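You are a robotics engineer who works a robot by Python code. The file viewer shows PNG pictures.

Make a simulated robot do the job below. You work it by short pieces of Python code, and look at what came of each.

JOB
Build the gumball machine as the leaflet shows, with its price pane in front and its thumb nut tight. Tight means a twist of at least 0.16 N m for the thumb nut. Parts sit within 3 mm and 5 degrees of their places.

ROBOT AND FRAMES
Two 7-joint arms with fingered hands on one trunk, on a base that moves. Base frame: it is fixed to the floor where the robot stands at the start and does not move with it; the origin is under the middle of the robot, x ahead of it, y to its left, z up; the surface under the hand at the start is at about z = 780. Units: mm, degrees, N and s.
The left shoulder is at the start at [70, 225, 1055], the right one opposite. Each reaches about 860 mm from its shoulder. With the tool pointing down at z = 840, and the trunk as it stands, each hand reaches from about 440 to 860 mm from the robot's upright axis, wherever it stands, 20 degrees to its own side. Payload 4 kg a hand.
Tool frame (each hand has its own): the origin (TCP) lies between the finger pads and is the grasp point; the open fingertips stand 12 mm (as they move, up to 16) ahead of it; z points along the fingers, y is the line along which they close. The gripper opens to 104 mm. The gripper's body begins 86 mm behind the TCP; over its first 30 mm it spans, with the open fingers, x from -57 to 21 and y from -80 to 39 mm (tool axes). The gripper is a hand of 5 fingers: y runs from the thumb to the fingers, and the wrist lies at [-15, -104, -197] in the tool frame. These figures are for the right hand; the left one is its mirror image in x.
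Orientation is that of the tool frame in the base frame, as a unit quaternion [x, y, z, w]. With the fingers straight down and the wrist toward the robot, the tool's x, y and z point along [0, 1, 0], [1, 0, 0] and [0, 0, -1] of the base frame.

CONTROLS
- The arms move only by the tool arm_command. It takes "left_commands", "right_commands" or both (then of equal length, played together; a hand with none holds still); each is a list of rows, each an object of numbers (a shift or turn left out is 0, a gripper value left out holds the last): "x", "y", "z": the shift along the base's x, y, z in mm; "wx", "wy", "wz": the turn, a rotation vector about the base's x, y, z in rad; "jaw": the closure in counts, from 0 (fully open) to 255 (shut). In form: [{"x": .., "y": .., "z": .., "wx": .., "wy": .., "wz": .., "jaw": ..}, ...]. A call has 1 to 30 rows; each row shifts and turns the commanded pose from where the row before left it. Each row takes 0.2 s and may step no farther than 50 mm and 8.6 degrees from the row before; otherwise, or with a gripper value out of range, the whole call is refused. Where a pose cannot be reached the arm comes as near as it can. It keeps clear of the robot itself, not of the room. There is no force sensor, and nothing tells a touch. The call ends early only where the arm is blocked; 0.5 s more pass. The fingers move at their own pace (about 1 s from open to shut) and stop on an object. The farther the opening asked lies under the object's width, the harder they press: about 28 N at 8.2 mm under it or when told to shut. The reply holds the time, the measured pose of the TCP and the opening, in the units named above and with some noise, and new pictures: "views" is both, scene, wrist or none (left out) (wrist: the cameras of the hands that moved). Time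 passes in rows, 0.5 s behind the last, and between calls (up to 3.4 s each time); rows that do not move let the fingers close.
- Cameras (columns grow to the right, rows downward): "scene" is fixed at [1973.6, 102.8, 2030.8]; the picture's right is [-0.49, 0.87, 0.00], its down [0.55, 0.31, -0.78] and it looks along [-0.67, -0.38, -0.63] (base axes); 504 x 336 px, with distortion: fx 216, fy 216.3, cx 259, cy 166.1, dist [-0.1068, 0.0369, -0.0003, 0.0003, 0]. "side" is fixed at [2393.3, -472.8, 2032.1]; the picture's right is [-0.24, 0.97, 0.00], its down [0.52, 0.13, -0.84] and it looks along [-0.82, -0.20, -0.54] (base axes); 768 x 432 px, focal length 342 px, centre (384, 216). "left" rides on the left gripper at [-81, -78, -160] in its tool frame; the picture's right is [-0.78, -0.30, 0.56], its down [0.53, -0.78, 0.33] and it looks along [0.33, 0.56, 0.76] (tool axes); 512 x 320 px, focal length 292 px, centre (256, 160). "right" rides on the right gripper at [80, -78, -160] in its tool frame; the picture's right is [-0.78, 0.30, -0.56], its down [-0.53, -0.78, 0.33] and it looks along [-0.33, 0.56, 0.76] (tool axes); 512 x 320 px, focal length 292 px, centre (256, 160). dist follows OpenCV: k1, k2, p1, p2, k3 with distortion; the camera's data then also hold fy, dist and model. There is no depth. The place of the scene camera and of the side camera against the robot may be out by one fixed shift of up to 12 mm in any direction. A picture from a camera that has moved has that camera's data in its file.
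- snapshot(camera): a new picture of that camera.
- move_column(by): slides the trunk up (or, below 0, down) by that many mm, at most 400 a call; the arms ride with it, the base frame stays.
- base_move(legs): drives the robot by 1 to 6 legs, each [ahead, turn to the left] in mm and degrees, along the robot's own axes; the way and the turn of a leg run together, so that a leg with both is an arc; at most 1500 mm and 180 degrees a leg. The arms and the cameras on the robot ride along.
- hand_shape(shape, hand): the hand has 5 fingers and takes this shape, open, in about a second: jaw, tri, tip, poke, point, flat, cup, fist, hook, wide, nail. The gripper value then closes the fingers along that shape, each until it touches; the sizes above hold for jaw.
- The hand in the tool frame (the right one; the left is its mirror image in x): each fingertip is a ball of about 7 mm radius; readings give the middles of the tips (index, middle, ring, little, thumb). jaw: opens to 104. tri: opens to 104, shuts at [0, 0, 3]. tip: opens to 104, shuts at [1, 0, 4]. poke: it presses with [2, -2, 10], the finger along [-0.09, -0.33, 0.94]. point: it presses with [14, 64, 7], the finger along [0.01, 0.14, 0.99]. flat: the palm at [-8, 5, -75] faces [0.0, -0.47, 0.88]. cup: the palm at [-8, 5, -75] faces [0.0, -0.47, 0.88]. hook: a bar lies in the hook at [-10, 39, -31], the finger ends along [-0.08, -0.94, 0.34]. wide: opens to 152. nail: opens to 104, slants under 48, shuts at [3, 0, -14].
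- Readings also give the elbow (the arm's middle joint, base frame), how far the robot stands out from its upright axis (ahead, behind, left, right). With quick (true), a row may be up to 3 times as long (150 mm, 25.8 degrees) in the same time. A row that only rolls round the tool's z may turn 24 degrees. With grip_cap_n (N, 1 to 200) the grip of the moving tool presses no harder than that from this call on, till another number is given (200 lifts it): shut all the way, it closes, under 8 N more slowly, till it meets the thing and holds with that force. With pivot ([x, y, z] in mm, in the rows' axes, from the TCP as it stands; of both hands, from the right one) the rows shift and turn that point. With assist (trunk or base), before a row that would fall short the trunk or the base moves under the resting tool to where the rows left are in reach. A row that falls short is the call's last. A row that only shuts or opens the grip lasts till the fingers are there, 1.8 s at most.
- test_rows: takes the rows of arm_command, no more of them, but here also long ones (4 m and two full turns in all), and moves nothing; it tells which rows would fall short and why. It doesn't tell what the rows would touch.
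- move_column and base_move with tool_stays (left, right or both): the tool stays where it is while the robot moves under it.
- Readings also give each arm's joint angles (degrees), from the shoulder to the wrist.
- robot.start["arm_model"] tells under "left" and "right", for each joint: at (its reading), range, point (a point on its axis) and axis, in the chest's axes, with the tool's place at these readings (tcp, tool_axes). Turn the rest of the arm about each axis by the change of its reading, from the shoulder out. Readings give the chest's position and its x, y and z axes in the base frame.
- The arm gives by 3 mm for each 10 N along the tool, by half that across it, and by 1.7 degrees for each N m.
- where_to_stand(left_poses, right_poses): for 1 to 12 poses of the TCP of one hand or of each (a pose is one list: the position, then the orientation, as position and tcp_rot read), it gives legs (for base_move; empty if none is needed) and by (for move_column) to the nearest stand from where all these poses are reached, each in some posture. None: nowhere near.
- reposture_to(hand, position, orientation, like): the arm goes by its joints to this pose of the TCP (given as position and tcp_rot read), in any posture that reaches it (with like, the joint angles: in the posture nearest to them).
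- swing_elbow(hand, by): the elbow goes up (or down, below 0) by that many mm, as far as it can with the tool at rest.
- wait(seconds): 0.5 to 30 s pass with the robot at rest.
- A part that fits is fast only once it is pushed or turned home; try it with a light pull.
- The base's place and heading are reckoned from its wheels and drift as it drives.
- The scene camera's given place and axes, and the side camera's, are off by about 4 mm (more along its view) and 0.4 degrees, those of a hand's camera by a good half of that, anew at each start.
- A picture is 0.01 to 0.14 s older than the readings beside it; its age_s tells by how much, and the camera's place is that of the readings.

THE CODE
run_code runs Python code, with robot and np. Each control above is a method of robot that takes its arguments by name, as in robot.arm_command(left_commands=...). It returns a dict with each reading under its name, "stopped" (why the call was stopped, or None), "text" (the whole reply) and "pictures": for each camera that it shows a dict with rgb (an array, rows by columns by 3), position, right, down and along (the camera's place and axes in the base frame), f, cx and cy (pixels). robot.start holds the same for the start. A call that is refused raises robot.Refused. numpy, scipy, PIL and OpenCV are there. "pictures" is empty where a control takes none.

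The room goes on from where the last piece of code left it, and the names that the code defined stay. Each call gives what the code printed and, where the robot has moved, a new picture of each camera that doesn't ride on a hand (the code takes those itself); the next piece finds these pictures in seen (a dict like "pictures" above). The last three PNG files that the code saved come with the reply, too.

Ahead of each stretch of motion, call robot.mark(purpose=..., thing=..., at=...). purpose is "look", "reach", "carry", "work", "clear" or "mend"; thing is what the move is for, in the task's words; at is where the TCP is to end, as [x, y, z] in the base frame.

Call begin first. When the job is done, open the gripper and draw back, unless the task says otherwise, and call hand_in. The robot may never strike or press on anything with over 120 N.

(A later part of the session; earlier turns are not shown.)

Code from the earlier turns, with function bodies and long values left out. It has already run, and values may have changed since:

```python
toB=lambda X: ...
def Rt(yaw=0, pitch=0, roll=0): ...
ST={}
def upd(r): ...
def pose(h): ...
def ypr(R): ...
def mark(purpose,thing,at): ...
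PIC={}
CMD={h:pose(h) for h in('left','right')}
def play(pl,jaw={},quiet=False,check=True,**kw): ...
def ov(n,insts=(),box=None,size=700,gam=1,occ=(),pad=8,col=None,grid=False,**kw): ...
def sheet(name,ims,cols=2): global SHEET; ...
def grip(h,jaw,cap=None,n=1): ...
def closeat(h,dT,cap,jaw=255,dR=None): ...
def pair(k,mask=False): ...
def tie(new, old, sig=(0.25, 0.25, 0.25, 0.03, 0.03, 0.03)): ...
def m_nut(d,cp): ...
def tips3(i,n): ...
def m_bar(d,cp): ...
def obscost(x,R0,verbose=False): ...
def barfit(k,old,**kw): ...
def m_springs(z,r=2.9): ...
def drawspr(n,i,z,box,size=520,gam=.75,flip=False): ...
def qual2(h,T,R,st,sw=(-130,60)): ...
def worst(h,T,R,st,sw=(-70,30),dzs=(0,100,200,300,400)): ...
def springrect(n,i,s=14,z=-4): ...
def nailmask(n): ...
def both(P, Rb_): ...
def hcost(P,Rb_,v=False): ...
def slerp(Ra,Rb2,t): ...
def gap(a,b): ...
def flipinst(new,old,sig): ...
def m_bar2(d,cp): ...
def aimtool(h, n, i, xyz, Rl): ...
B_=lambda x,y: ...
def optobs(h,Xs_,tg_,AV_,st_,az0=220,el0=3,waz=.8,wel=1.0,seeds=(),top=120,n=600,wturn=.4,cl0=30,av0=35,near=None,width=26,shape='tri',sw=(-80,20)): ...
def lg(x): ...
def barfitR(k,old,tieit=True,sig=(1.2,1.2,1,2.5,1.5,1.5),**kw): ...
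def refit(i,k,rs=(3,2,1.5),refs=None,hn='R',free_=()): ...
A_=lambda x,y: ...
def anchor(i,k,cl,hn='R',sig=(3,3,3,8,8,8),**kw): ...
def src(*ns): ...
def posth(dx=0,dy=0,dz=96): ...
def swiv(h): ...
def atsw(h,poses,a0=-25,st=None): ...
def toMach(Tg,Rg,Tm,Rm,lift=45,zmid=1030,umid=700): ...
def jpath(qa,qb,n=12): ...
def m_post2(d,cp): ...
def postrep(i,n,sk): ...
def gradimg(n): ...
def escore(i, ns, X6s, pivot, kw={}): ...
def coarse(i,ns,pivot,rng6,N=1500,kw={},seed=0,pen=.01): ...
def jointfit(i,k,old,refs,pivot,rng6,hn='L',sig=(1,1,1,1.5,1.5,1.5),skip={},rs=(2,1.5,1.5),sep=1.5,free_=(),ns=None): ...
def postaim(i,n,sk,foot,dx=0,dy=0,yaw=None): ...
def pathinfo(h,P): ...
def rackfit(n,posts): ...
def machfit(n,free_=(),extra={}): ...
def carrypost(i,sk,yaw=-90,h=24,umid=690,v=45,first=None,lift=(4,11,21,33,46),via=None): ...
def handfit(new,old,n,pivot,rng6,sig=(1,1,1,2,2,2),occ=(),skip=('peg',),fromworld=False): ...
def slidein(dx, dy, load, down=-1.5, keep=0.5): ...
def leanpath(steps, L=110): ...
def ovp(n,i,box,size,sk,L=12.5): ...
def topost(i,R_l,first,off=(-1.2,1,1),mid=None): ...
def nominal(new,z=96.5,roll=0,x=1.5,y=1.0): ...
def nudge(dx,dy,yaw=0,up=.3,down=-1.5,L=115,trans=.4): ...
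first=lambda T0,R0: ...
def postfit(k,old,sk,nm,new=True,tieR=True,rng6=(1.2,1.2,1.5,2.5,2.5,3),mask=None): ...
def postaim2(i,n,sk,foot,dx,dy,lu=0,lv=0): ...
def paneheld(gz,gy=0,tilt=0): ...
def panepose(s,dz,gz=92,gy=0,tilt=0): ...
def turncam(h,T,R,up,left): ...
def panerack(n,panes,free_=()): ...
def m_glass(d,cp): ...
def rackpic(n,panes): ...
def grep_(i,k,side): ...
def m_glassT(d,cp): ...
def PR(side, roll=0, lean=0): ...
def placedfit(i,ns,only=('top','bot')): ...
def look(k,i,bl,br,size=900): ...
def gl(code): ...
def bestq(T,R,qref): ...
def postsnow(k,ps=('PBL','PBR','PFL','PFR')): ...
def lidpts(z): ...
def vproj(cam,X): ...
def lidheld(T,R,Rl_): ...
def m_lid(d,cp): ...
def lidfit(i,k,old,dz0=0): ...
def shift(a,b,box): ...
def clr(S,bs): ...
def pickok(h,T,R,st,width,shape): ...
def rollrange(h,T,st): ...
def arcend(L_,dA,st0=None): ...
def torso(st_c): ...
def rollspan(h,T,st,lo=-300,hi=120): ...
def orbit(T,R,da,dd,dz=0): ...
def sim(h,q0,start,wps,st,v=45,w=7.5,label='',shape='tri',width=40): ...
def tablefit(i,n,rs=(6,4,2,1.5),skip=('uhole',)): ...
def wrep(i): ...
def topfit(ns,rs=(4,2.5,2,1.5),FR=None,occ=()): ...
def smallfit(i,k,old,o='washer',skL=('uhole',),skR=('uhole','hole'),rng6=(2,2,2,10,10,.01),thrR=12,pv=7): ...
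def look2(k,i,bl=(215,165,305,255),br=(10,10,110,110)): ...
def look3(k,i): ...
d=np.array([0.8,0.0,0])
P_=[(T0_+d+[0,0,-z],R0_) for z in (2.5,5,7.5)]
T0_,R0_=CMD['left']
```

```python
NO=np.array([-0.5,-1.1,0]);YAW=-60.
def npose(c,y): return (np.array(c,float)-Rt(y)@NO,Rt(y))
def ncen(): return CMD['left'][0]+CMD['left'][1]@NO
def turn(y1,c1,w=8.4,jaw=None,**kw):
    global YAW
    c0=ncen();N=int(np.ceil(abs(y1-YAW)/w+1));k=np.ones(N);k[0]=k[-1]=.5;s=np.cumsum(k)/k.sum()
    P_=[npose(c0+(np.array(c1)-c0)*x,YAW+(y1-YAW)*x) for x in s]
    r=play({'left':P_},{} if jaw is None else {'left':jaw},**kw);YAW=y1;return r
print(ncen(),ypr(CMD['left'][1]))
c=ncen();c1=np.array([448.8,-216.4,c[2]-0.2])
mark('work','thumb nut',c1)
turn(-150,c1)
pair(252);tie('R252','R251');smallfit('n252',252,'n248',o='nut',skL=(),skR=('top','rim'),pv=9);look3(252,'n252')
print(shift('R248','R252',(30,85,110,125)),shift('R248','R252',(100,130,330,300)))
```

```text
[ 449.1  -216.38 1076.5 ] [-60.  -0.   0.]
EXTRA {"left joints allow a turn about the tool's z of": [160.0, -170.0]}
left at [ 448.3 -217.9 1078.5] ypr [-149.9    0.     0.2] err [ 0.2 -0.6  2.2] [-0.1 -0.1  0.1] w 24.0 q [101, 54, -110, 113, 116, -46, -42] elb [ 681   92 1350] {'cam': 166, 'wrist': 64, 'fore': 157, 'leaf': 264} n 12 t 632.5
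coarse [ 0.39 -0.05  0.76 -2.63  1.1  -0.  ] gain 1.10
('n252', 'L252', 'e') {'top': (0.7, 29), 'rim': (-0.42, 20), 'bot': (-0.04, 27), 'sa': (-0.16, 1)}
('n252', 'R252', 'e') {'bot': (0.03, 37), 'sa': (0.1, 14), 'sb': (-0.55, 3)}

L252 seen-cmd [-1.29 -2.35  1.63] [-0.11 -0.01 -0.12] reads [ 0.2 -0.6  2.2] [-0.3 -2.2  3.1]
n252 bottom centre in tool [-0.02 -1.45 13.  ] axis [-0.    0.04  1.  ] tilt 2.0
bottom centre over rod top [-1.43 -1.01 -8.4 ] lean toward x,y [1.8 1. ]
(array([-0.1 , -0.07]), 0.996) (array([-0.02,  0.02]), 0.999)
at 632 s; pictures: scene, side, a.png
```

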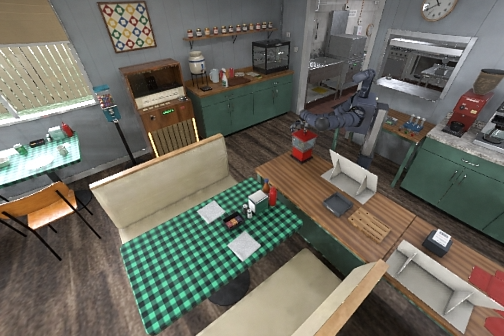

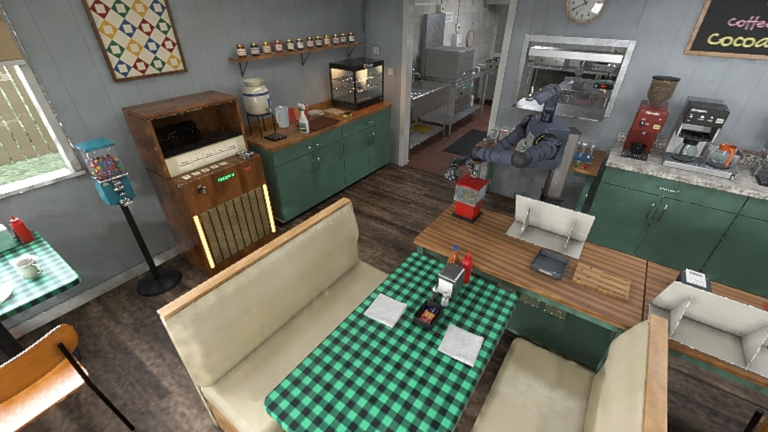

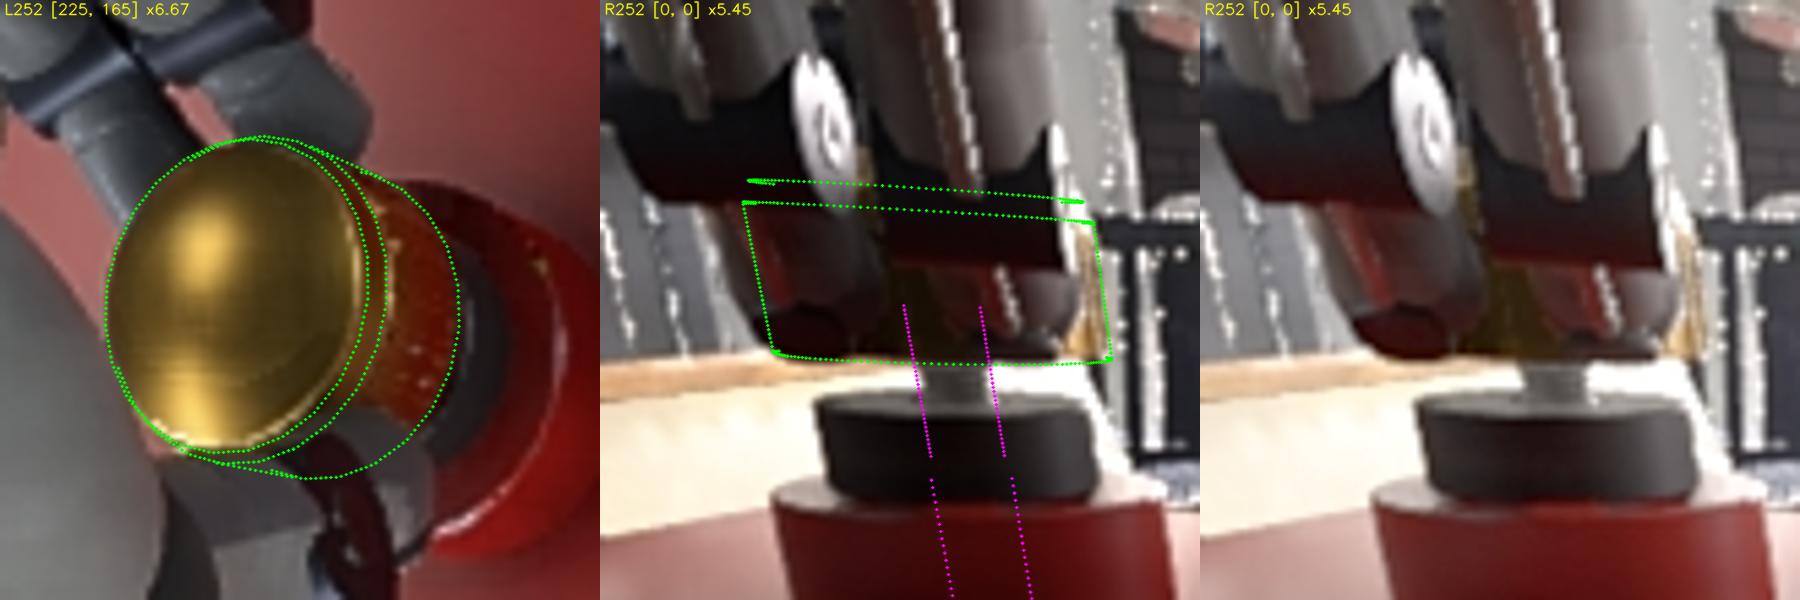

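```python
c=ncen();c1=np.array([449.3,-216.2,c[2]-0.5])
turn(-280,c1)
pair(253);tie('R253','R252');smallfit('n253',253,'n248',o='nut',skL=(),skR=('top','rim'),pv=9);look3(253,'n253')
print(shift('R248','R253',(30,85,110,125)),shift('R248','R253',(100,130,330,300)))
```

```text
EXTRA {"left joints allow a turn about the tool's z of": [30.0, -150.0]}
left at [ 450.1 -216.5 1078.7] ypr [80.3  0.2  0.2] err [ 1.1 -1.4  2.9] [0.2 0.1 0.3] w 22.9 q [99, 21, -108, 90, 117, -108, -150] elb [ 590  -71 1355] {'cam': 167, 'wrist': 66, 'fore': 153, 'leaf': 302} n 17 t 636.2
coarse [ 1.08  1.79  1.03 -0.67 -1.72 -0.  ] gain 1.13
('n253', 'L253', 'e') {'top': (0.02, 29), 'rim': (-0.3, 18), 'bot': (-0.12, 26), 'sa': (-0.65, 1)}
('n253', 'R253', 'e') {'bot': (0.06, 31), 'sb': (0.05, 16)}

L253 seen-cmd [-0.3   0.28  1.47] [0.1  0.24 0.27] reads [ 1.1 -1.4  2.9] [ 0.6 -2.2  1.8]
n253 bottom centre in tool [-1.62 -3.7  11.94] axis [-0.03  0.    1.  ] tilt 1.4
bottom centre over rod top [ 0.11 -0.58 -8.02] lean toward x,y [-1.1  0.1]
(array([-1.1 , -0.32]), 0.991) (array([-0.24, -0.02]), 0.993)
at 636 s; pictures: scene, side, a.png
```

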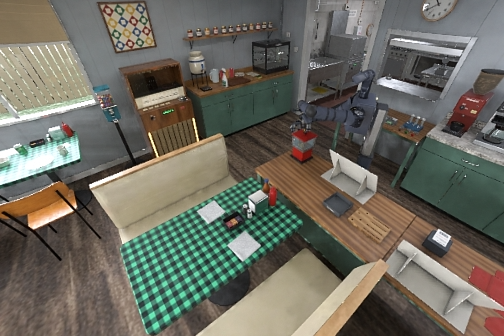

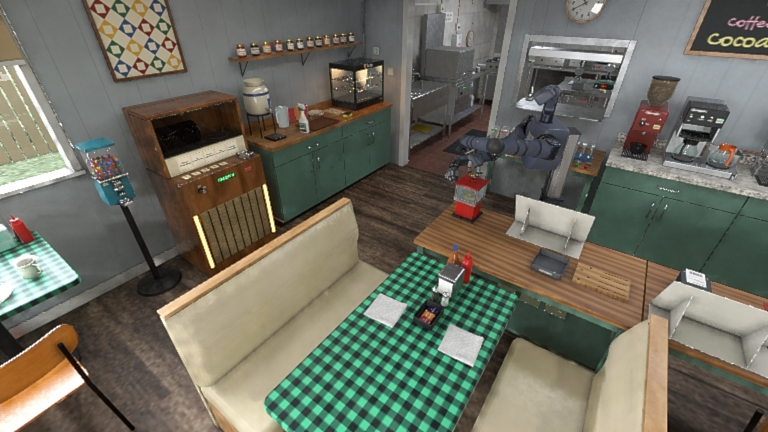

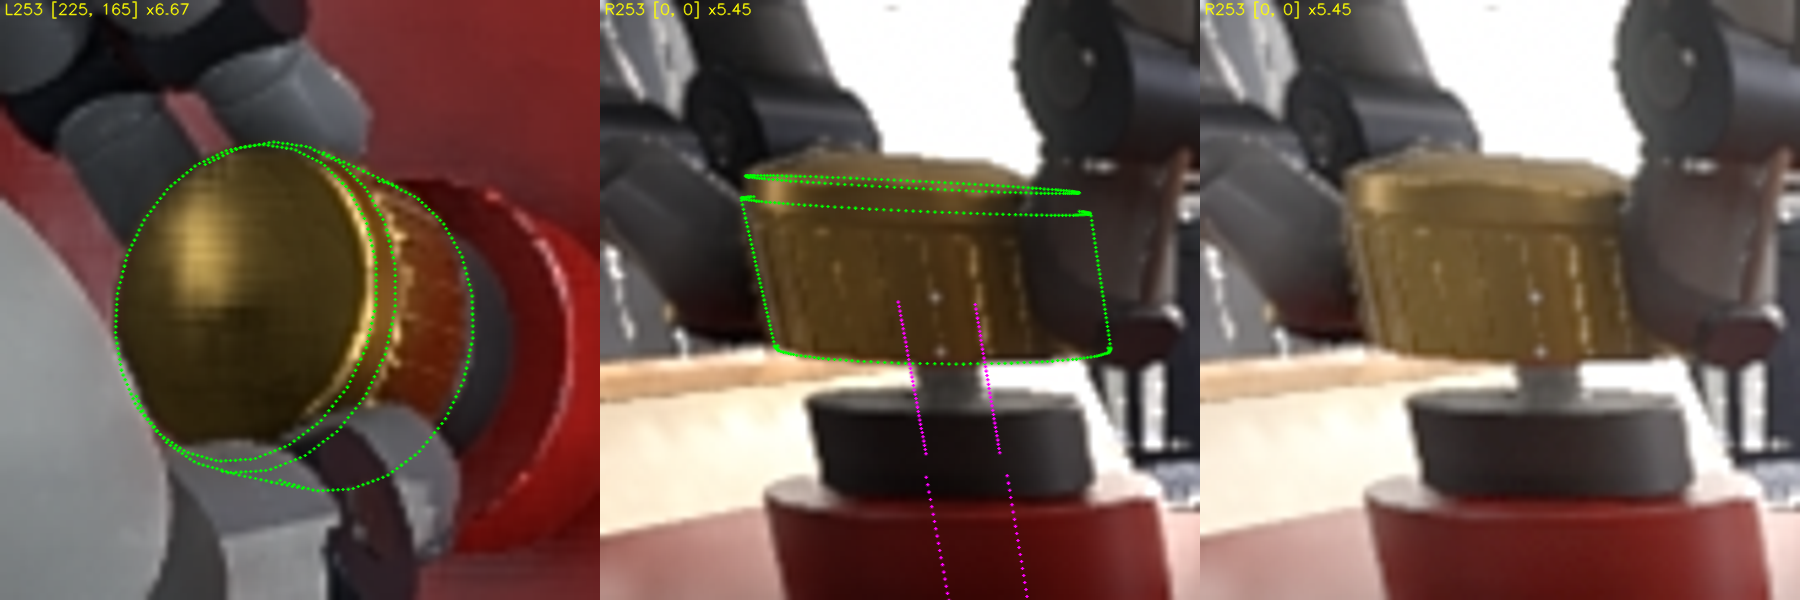

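```python
def cen(y,z): return np.array([np.interp(-y,[50,150,280],[449.0,449.0,449.3]),np.interp(-y,[50,150,280],[-216.3,-216.4,-218.0]),z])
def stroke(y1,dz,w=8.4,**kw):
    global YAW
    z0=ncen()[2];N=int(np.ceil(abs(y1-YAW)/w+1));k=np.ones(N);k[0]=k[-1]=.5;s=np.cumsum(k)/k.sum()
    P_=[npose(cen(YAW+(y1-YAW)*x,z0-dz*x),YAW+(y1-YAW)*x) for x in s]
    r=play({'left':P_},**kw);YAW=y1;return r
def backroll(y1,z,jo=152,w=15):
    global YAW
    # open, roll back about the tool's z, and end over the nut's axis
    T0,R0=CMD['left'];T1,R1=npose(cen(y1,z),y1);d=y1-YAW;e=5.
    N=int(np.ceil((abs(d)-2*e)/w));a=(d-2*e)/N
    h=(T1-T0)/2
    rows=[dict(jaw=jo),dict(x=0,y=0,z=0,wz=np.radians(e))]+[dict(wz=np.radians(a))]*N
    sh=toB(T1)-toB(T0);rows+=[dict(x=float(sh[0]),y=float(sh[1]),z=float(sh[2]),wz=np.radians(e))]
    r=upd(robot.arm_command(left_commands=rows));assert not r['stopped'],r['stopped']
    CMD['left']=(T1,R1);YAW=y1;T,R=pose('left');print('back at',T.round(1),ypr(R).round(1),'err',(T-T1).round(1),'w',ST['left_gripper_width'],np.round(ST['left_joint angles']).astype(int).tolist(),'t',ST['time_s'])
def nuttop(n,ref='R248'):
    # height of the nut's top outline (px) against the boss, from the right camera
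    g=PIC[n]['rgb'][...,2].astype(float);s=shift(ref,n,(30,88,110,125))[0];ys=[]
    for x in range(56,66):
        col=g[15:60,x];i=np.argmax(col<200)
        if i>0: ys.append(15+i-1+(col[i-1]-200)/(col[i-1]-col[i]))
    return round(float(np.mean(ys)-s[1]+0.08*-s[0]),2),len(ys),s
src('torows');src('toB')
for n in ('R249','R250','R251','R253'): print(n,nuttop(n))
```

```text
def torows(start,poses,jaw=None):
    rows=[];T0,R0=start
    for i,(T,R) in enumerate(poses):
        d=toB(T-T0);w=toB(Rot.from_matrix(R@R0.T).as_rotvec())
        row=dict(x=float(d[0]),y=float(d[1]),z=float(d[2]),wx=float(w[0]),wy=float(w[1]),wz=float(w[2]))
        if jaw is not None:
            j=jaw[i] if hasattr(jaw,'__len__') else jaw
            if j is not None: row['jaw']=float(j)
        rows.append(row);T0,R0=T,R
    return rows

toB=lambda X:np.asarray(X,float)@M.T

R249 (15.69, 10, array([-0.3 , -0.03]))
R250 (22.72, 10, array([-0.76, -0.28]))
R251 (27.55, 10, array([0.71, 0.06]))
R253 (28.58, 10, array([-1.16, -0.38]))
at 636 s; pictures: none, as the robot has not moved
```

```python
mark('work','thumb nut',cen(-55,1076.5))
backroll(-55,1076.5)
pair(254);tie('R254','R253');smallfit('n254',254,'n248',o='nut',skL=(),skR=('top','rim'),pv=9);look3(254,'n254')
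print(nuttop('R254'),shift('R248','R254',(100,130,330,300)),ST['left_fingertips'])
```

```text
back at [ 450.5 -216.6 1077.4] [-54.8   0.1  -0. ] err [0.4 0.3 0.9] w 43.3 [102, 42, -111, 134, 50, -83, 106] t 641.2
coarse [-2.09 -1.08  1.05  4.59 -1.53  0.  ] gain 1.42
('n254', 'L254', 'e') {'top': (-0.36, 49), 'rim': (1.44, 25), 'bot': (-0.1, 38), 'sa': (-0.69, 2), 'sb': (-0.81, 2)}
('n254', 'R254', 'e') {'bot': (0.12, 41), 'sa': (0.15, 14), 'sb': (-0.01, 16)}

L254 seen-cmd [0.66 0.46 0.21] [-0.11 -0.13  0.11] reads [0.4 0.3 0.9] [-0.8  0.4  1.8]
n254 bottom centre in tool [-2.39  0.62 12.49] axis [-0.07 -0.02  1.  ] tilt 4.2
bottom centre over rod top [-0.38 -0.31 -9.12] lean toward x,y [3.7 1.7]
(28.64, 10, array([ 0.31, -0.12])) (array([ 0.08, -0.05]), 0.998) [[-9.1, 27.7, 4.3], [8.4, 28.8, 3.5], [25.0, -7.6, -56.0], [37.1, -7.5, -62.4], [0.1, -29.3, 2.8]]
at 641 s; pictures: scene, side, a.png
```

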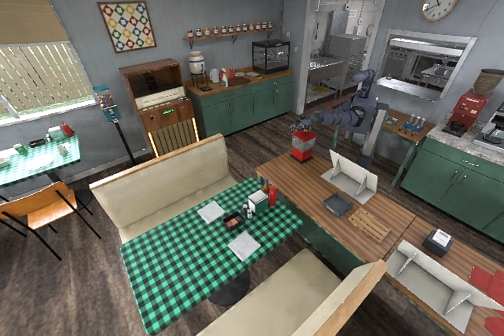

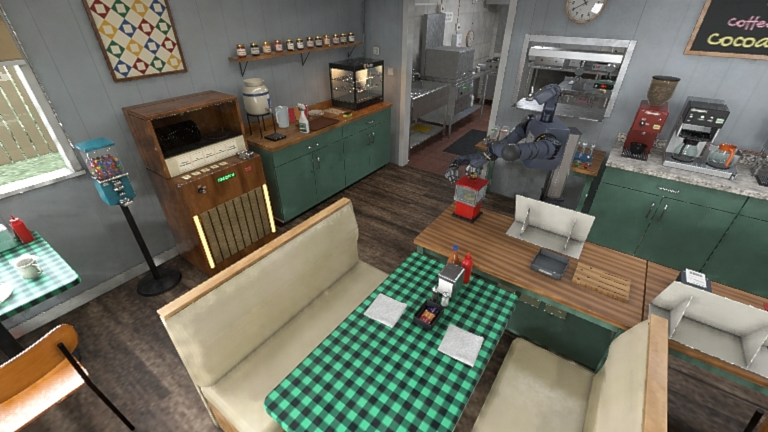

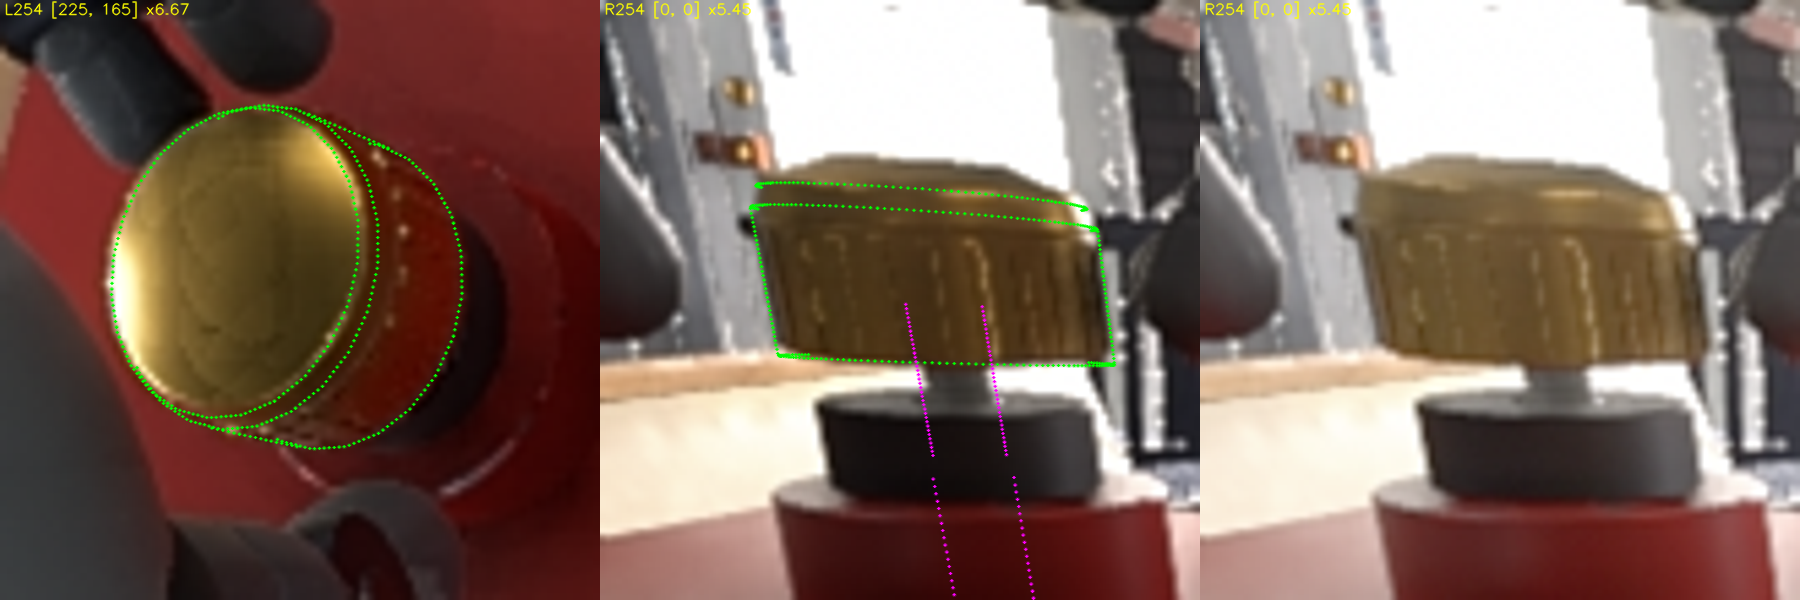

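```python
closeat('left',np.array([-0.5,-1.8,0]),16)
assert ST['left_gripper_width']<28
def stroke(y1,dz,w=8.4,**kw):
    global YAW
    c0=ncen();z0=c0[2];off=c0-cen(YAW,z0);N=int(np.ceil(abs(y1-YAW)/w+1));k=np.ones(N);k[0]=k[-1]=.5;s=np.cumsum(k)/k.sum()
    P_=[npose(cen(YAW+(y1-YAW)*x,z0-dz*x)+off*max(0,1-abs(y1-YAW)*x/12),YAW+(y1-YAW)*x) for x in s]
    r=play({'left':P_},**kw);YAW=y1;return r
stroke(-280,1.5)
pair(255);tie('R255','R254');smallfit('n255',255,'n248',o='nut',skL=(),skR=('top','rim'),pv=9);look3(255,'n255')
print(nuttop('R255'),shift('R248','R255',(100,130,330,300)),ST['left_fingertips'])
```

```text
left w 24.7 [[-9.0, 19.4, 3.6], [8.9, 18.9, 4.0], [24.6, -7.7, -57.3], [35.9, -8.4, -62.4], [0.3, -21.5, 2.4]] t 642.6 None
EXTRA {"left joints allow a turn about the tool's z of": [30.0, -150.0]}
left at [ 449.8 -218.1 1076.4] ypr [79.8  0.1  0.4] err [ 0.8 -1.3  1.4] [ 0.2  0.4 -0.2] w 22.5 q [98, 21, -107, 90, 116, -108, -150] elb [ 590  -72 1348] {'cam': 166, 'wrist': 64, 'fore': 150, 'leaf': 297} n 28 t 648.6
coarse [-1.11 -0.17 -0.95 -7.22 -0.82 -0.  ] gain 1.09
('n255', 'L255', 'e') {'top': (-0.18, 25), 'rim': (0.45, 22), 'bot': (-0.13, 29)}
('n255', 'R255', 'e') {'bot': (-0.1, 39), 'sa': (-0.64, 4)}

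L255 seen-cmd [-1.63  1.42  0.34] [ 0.15  0.4  -0.2 ] reads [ 0.8 -1.3  1.4] [-1.3 -0.3  2.6]
n255 bottom centre in tool [-1.03  0.06 13.57] axis [0.03 0.13 0.99] tilt 7.8
bottom centre over rod top [ -1.32   2.51 -11.58] lean toward x,y [ 1.3 -7.8]
(30.01, 10, array([-0.99, -0.23])) (array([-0.22,  0.02]), 0.994) [[-9.7, 16.8, 3.9], [8.8, 17.2, 3.5], [25.7, -4.5, -65.8], [36.7, -4.7, -70.1], [-1.7, -21.4, 2.6]]
at 649 s; pictures: scene, side, a.png
```

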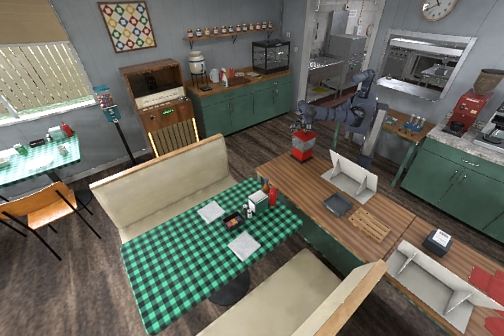

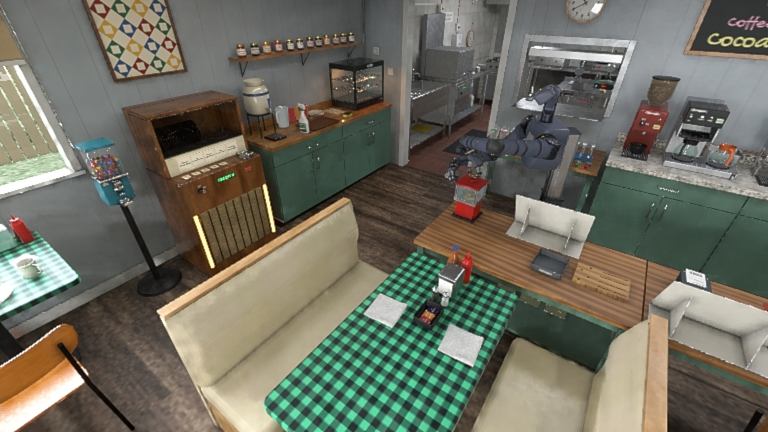

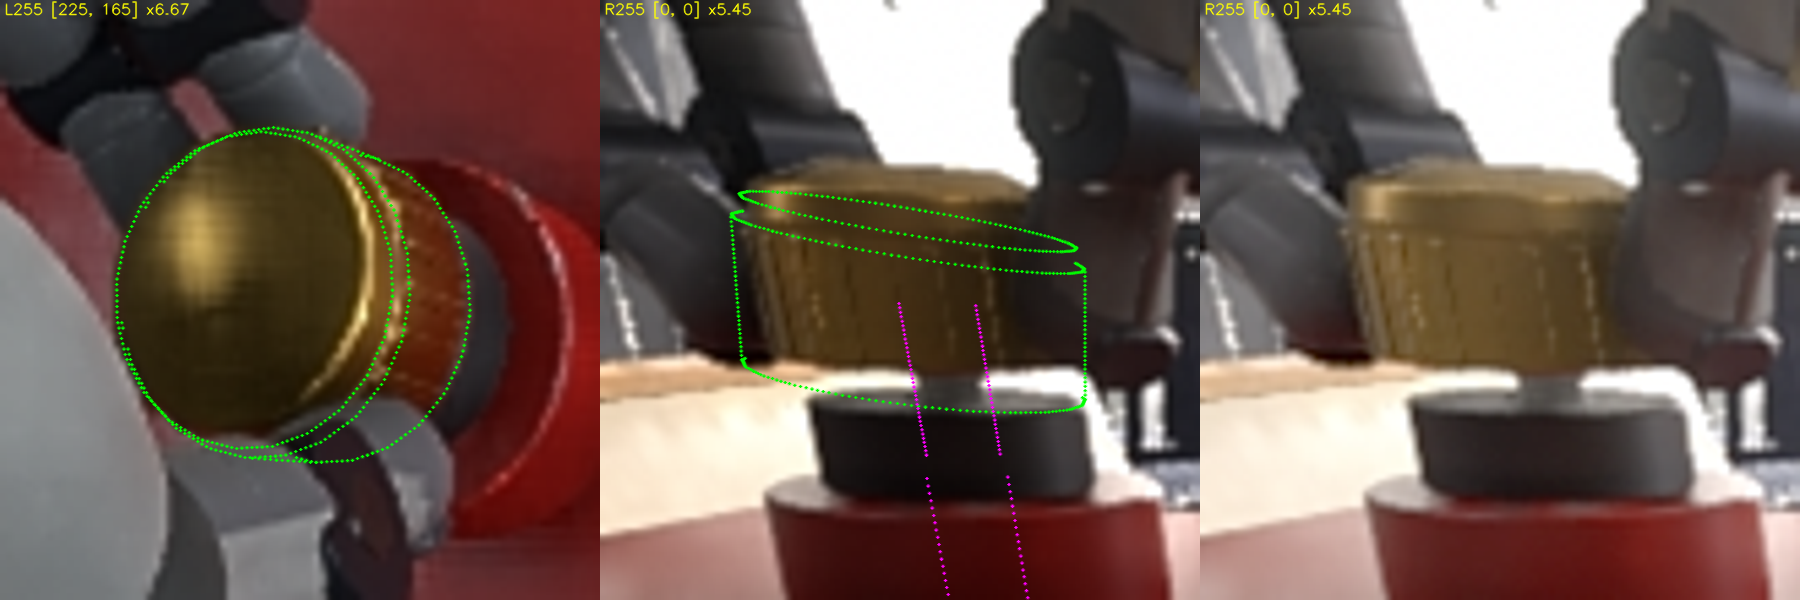

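```python
def regrip(y1,z,jo=152,w=15,cap=16,off=(-0.5,-1.8,0)):
    global YAW
    T0,R0=CMD['left'];T1,R1=npose(cen(y1,z)+off,y1);d=y1-YAW;e=5.
    N=int(np.ceil((abs(d)-2*e)/w));a=(d-2*e)/N;sh=toB(T1-T0)
    rows=[dict(jaw=jo),dict(wz=np.radians(e))]+[dict(wz=np.radians(a))]*N+[dict(x=float(sh[0]),y=float(sh[1]),z=float(sh[2]),wz=np.radians(e)),dict(jaw=255)]
    r=upd(robot.arm_command(left_commands=rows,grip_cap_n=cap));assert not r['stopped'],r['stopped']
    CMD['left']=(T1,R1);YAW=y1;T,R=pose('left');print('regrip',T.round(1),ypr(R).round(1),'err',(T-T1).round(1),'w',ST['left_gripper_width'],np.round(ST['left_joint angles']).astype(int).tolist(),'t',ST['time_s'])
def rshot(k):
    pair(k);tie('R%d'%k,'R254');a=nuttop('R%d'%k);b=shift('R248','R%d'%k,(100,130,330,300));print(k,a,b);return a,b
ZG=1076.5-0.8;k=256;top=30.01
for i in range(2):
    regrip(-55,ZG);assert ST['left_gripper_width']<28
    stroke(-280,1.4);ZG-=0.78
    a,b=rshot(k);k+=1
    if not(0.9<a[0]-top<1.9) or np.abs(b[0]).max()>1: print('unexpected');break
    top=a[0]
sheet('a.png',[ov('R%d'%j,[],box=(0,0,110,110),size=600,gam=.7) for j in (255,256,k-1)],cols=3)
```

```text
regrip [ 448.5 -218.6 1075.4] [-55.    0.2  -0.4] err [-1.1  0.1 -0.3] w 28.1 [104, 42, -113, 134, 50, -81, 107] t 654.9
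Traceback (most recent call last):
  File "code505", line 12, in <module>
    regrip(-55,ZG);assert ST['left_gripper_width']<28
                          ^^^^^^^^^^^^^^^^^^^^^^^^^^^
AssertionError
at 655 s; pictures: scene, side
```

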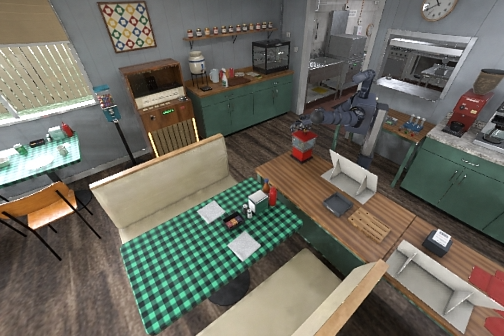

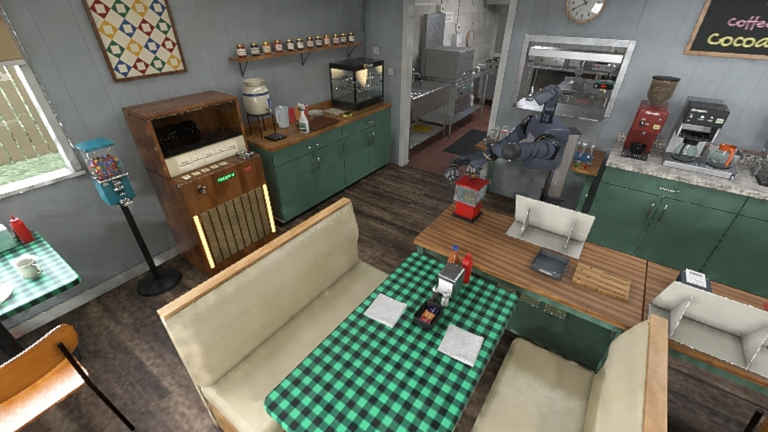

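```python
a,b=rshot(256);print(ST['left_gripper_width'],ST['left_fingertips'],ST['time_s'])
sheet('a.png',[ov('L256',[],box=(215,150,325,260),size=600,gam=.7),ov('R256',[],box=(0,0,110,110),size=600,gam=.7),ov('L251',[],box=(215,150,325,260),size=600,gam=.7)],cols=3)
```

```text
256 (30.28, 10, array([-0.02,  0.07])) (array([-0.02,  0.02]), 0.998)
28.1 [[-8.1, 19.7, 3.4], [9.3, 18.9, 2.9], [25.1, -6.6, -60.5], [35.5, -6.9, -66.3], [-0.6, -20.2, 2.5]] 654.9
at 655 s; pictures: a.png
```

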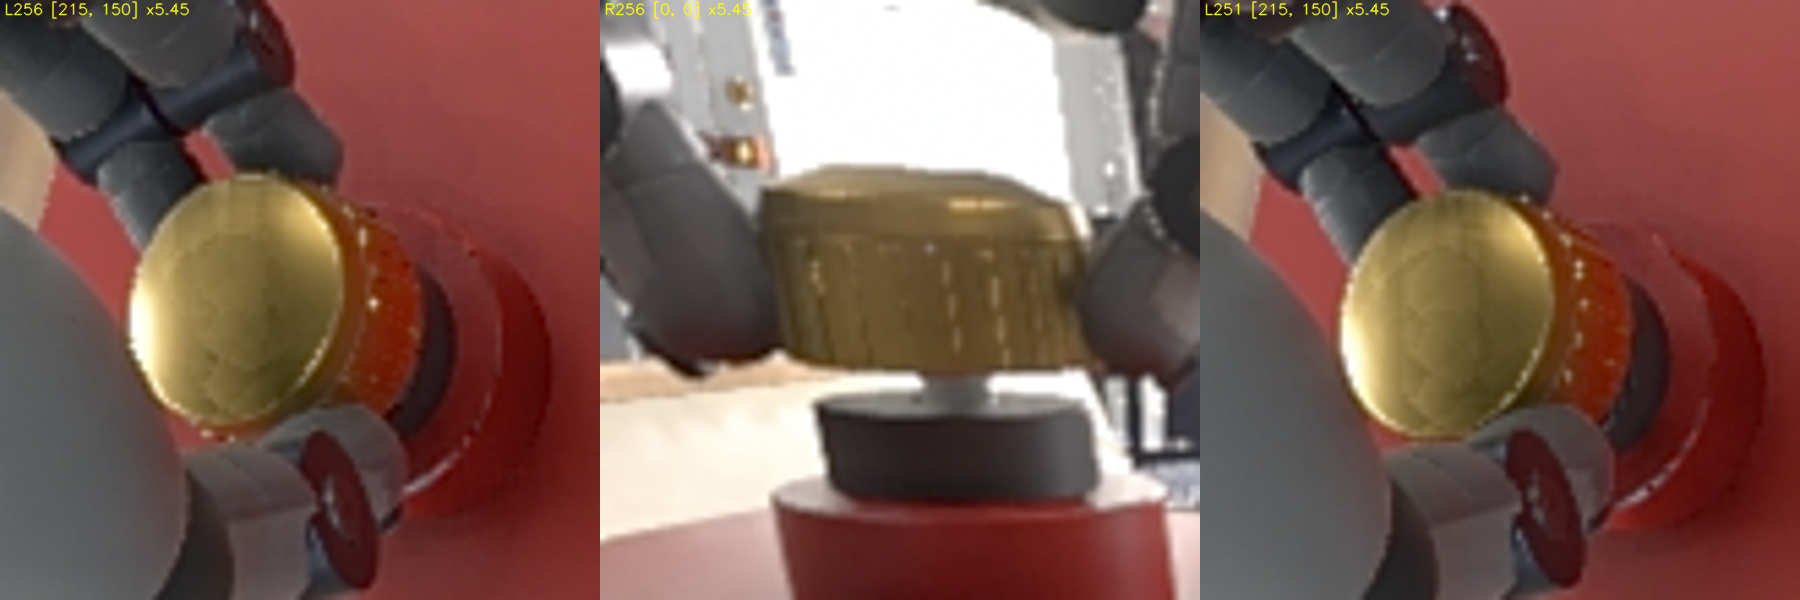

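```python
k=257;top=30.01
for i in range(2):
    if i: regrip(-55,ZG);assert ST['left_gripper_width']<31
    stroke(-280,1.4);ZG-=0.78
    a,b=rshot(k);k+=1
    if not(0.9<a[0]-top<1.9) or np.abs(b[0]).max()>1: print('unexpected');break
    top=a[0]
sheet('a.png',[ov('R%d'%j,[],box=(0,0,110,110),size=600,gam=.7) for j in (255,257,k-1)],cols=3)
```

```text
EXTRA {"left joints allow a turn about the tool's z of": [30.0, -150.0]}
left at [ 448.7 -218.3 1074.5] ypr [80.  -0.3  0.2] err [-0.3 -1.5  0.2] [-0.3  0.2 -0. ] w 25.1 q [97, 21, -107, 90, 115, -108, -150] elb [ 591  -72 1348] {'cam': 164, 'wrist': 63, 'fore': 149, 'leaf': 296} n 28 t 661.0
257 (31.64, 10, array([-1.04, -0.11])) (array([-0.29,  0.03]), 0.994)
regrip [ 451.  -218.2 1076.9] [-55.   -0.   -0.3] err [1.5 0.5 2. ] w 24.3 [101, 42, -112, 134, 49, -82, 106] t 667.3
EXTRA {"left joints allow a turn about the tool's z of": [30.0, -150.0]}
left at [ 448.8 -218.1 1072.4] ypr [80.3 -0.1  0.3] err [-0.2 -1.2 -1.1] [-0.   0.3  0.3] w 23.8 q [98, 21, -109, 90, 116, -106, -151] elb [ 591  -74 1356] {'cam': 162, 'wrist': 61, 'fore': 149, 'leaf': 303} n 28 t 673.4
258 (32.76, 10, array([-1.34, -0.36])) (array([-0.3 , -0.01]), 0.993)
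at 673 s; pictures: scene, side, a.png
```

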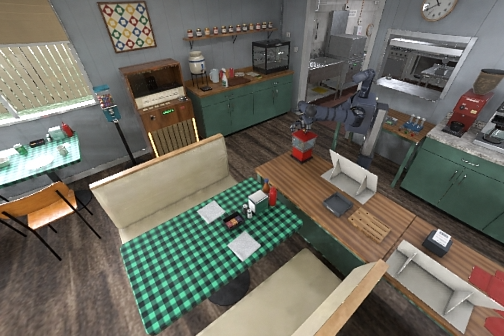

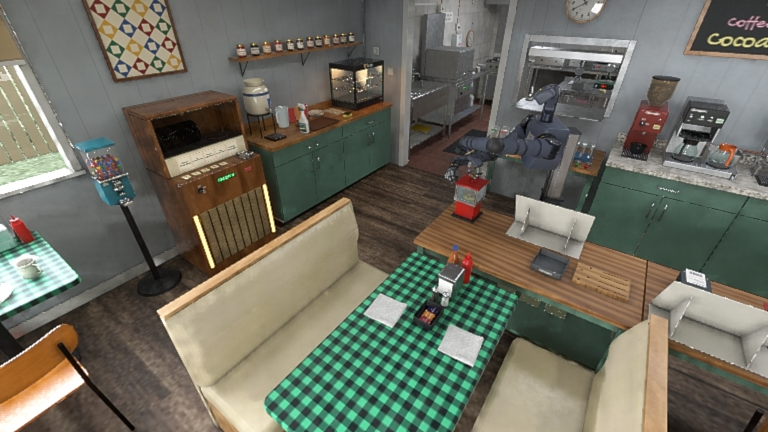

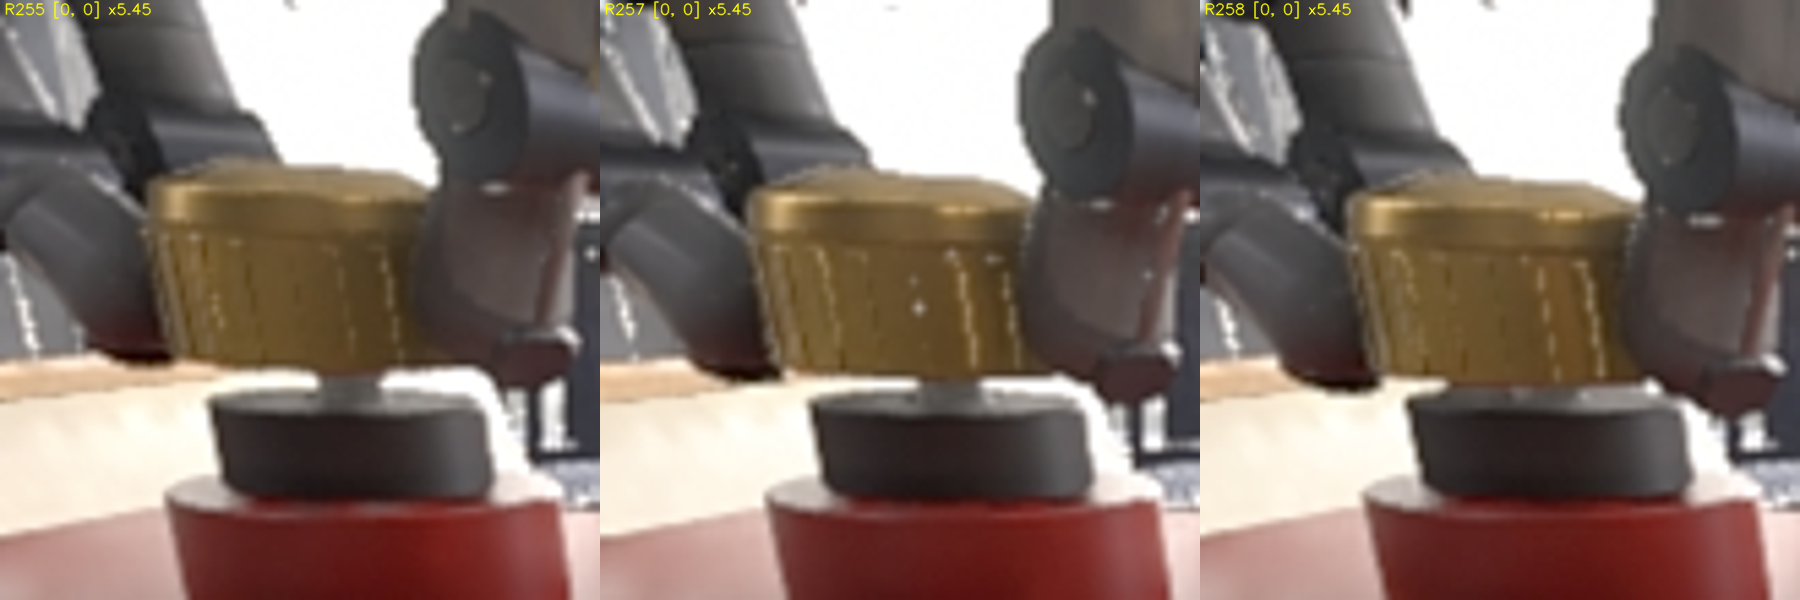

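```python
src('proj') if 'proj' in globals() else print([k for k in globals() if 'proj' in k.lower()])
for n in ('R245','R254','R256','R257','R258'):
    g=PIC[n]['rgb'].astype(float);s=shift('R248',n,(30,88,110,125))[0]
    x=int(round(66+s[0]));pr=g[60:82,x-2:x+3].mean(1)
    print(n,s);print('  R-B',np.round(pr[:,0]-pr[:,2]).astype(int).tolist());print('  B  ',np.round(pr[:,2]).astype(int).tolist())
```

```text
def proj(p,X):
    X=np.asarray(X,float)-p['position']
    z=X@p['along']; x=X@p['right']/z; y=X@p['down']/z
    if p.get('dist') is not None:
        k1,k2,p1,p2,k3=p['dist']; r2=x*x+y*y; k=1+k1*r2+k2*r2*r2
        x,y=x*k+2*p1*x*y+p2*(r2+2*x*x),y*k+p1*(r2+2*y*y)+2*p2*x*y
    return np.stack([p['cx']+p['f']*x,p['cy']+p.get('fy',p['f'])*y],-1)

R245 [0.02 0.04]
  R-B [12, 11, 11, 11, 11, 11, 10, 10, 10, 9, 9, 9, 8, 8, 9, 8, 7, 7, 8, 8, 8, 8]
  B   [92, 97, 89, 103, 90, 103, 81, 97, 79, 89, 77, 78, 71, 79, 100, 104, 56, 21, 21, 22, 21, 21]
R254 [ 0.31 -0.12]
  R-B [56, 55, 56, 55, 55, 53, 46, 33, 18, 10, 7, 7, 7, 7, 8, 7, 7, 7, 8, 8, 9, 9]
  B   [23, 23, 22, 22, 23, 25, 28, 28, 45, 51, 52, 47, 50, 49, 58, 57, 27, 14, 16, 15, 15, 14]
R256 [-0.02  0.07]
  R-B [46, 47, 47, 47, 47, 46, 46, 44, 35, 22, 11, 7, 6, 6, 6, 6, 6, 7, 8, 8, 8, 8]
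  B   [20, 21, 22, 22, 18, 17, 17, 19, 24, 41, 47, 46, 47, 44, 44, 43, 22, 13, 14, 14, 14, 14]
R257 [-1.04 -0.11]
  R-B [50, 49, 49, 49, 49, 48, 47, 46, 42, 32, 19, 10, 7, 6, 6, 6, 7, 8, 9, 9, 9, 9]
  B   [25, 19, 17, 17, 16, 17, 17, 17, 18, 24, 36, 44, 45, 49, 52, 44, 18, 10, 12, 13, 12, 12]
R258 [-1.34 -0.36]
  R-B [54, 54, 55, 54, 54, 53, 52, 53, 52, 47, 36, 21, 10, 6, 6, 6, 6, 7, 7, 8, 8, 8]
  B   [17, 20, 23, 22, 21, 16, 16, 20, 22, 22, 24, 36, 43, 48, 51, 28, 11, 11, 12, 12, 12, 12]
at 673 s; pictures: none, as the robot has not moved
```

```python
def gap(n):
    g=PIC[n]['rgb'].astype(float);s=shift('R248',n,(30,88,110,125))[0];x=int(round(66+s[0]));pr=g[60:82,x-3:x+4].mean(1);rb=pr[:,0]-pr[:,2]
    h=(rb[:6].mean()+rb[-4:].mean())/2;i=np.argmax(rb<h);return round(i-1+(rb[i-1]-h)/(rb[i-1]-rb[i])-s[1],2)
print([gap(n) for n in ('R254','R255','R256','R257','R258')])
ZG+=0.4
regrip(-55,ZG,cap=7)
if ST['left_gripper_width']>31: grip('left',255,7,n=2)
assert ST['left_gripper_width']<31
stroke(-280,0.9);ZG-=0.78
a,b=rshot(259);print(gap('R259'))
sheet('a.png',[ov('R%d'%j,[],box=(0,0,110,110),size=600,gam=.7) for j in (258,259)]+[ov('L259',[],box=(215,150,325,260),size=600,gam=.7)],cols=3)
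```

```text
[np.float64(7.18), np.float64(8.7), np.float64(8.51), np.float64(9.3), np.float64(10.72)]
regrip [ 449.8 -218.1 1073.4] [-54.9  -0.1   0. ] err [ 0.3  0.7 -1.1] w 23.6 [103, 41, -113, 134, 50, -81, 107] t 679.8
EXTRA {"left joints allow a turn about the tool's z of": [30.0, -150.0]}
left at [ 449.4 -218.5 1072.4] ypr [80.   0.2  0.3] err [ 0.4 -1.6 -1.2] [ 0.2  0.3 -0. ] w 23.6 q [97, 21, -108, 90, 116, -107, -150] elb [ 592  -73 1350] {'cam': 163, 'wrist': 61, 'fore': 148, 'leaf': 299} n 28 t 685.9
259 (34.02, 10, array([-1.53, -0.85])) (array([-0.36, -0.09]), 0.99)
12.12
at 686 s; pictures: scene, side, a.png
```

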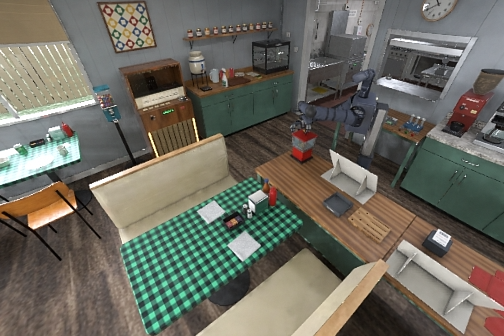

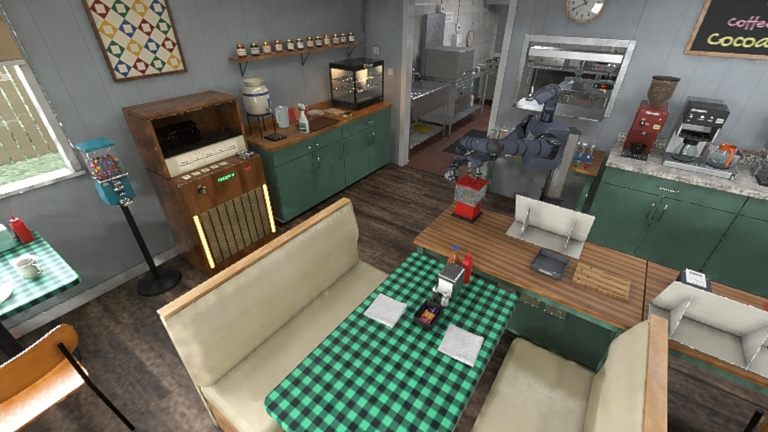

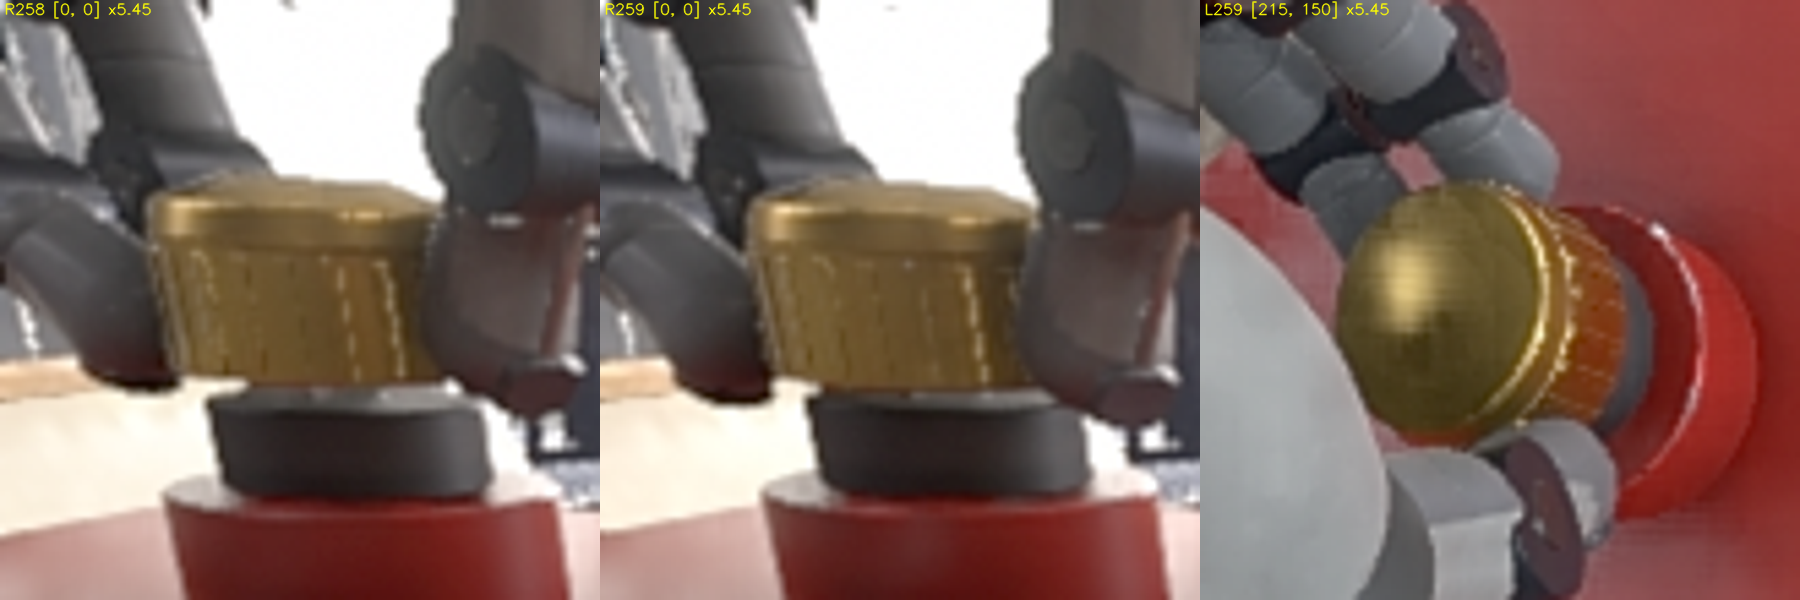

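```python
def cen(y,z): return np.array([np.interp(-y,[50,150,280],[449.0,449.0,449.2]),np.interp(-y,[50,150,280],[-216.3,-216.5,-218.8]),z])
ZG+=1.2;print(ZG)
regrip(-55,ZG,cap=7)
if ST['left_gripper_width']>31: grip('left',255,7,n=2)
assert ST['left_gripper_width']<31
stroke(-280,0.8);ZG-=0.78
a,b=rshot(260);print(gap('R260'))
sheet('a.png',[ov('R%d'%j,[],box=(0,0,110,110),size=600,gam=.7) for j in (259,260)]+[ov('L260',[],box=(215,150,325,260),size=600,gam=.7)],cols=3)
```

```text
1074.9600000000003
regrip [ 448.9 -218.1 1074.1] [-55.   -0.1  -0.2] err [-0.6  0.6 -0.9] w 25.4 [101, 42, -112, 134, 49, -82, 106] t 692.2
EXTRA {"left joints allow a turn about the tool's z of": [30.0, -150.0]}
left at [ 447.2 -219.2 1074.3] ypr [80.2 -0.   0.1] err [-1.7 -1.5  0.1] [-0.   0.1  0.2] w 23.2 q [98, 21, -108, 90, 116, -107, -150] elb [ 588  -76 1350] {'cam': 164, 'wrist': 63, 'fore': 150, 'leaf': 299} n 28 t 698.3
260 (35.33, 10, array([-1.64, -0.78])) (array([-0.37, -0.04]), 0.99)
13.4
at 698 s; pictures: scene, side, a.png
```

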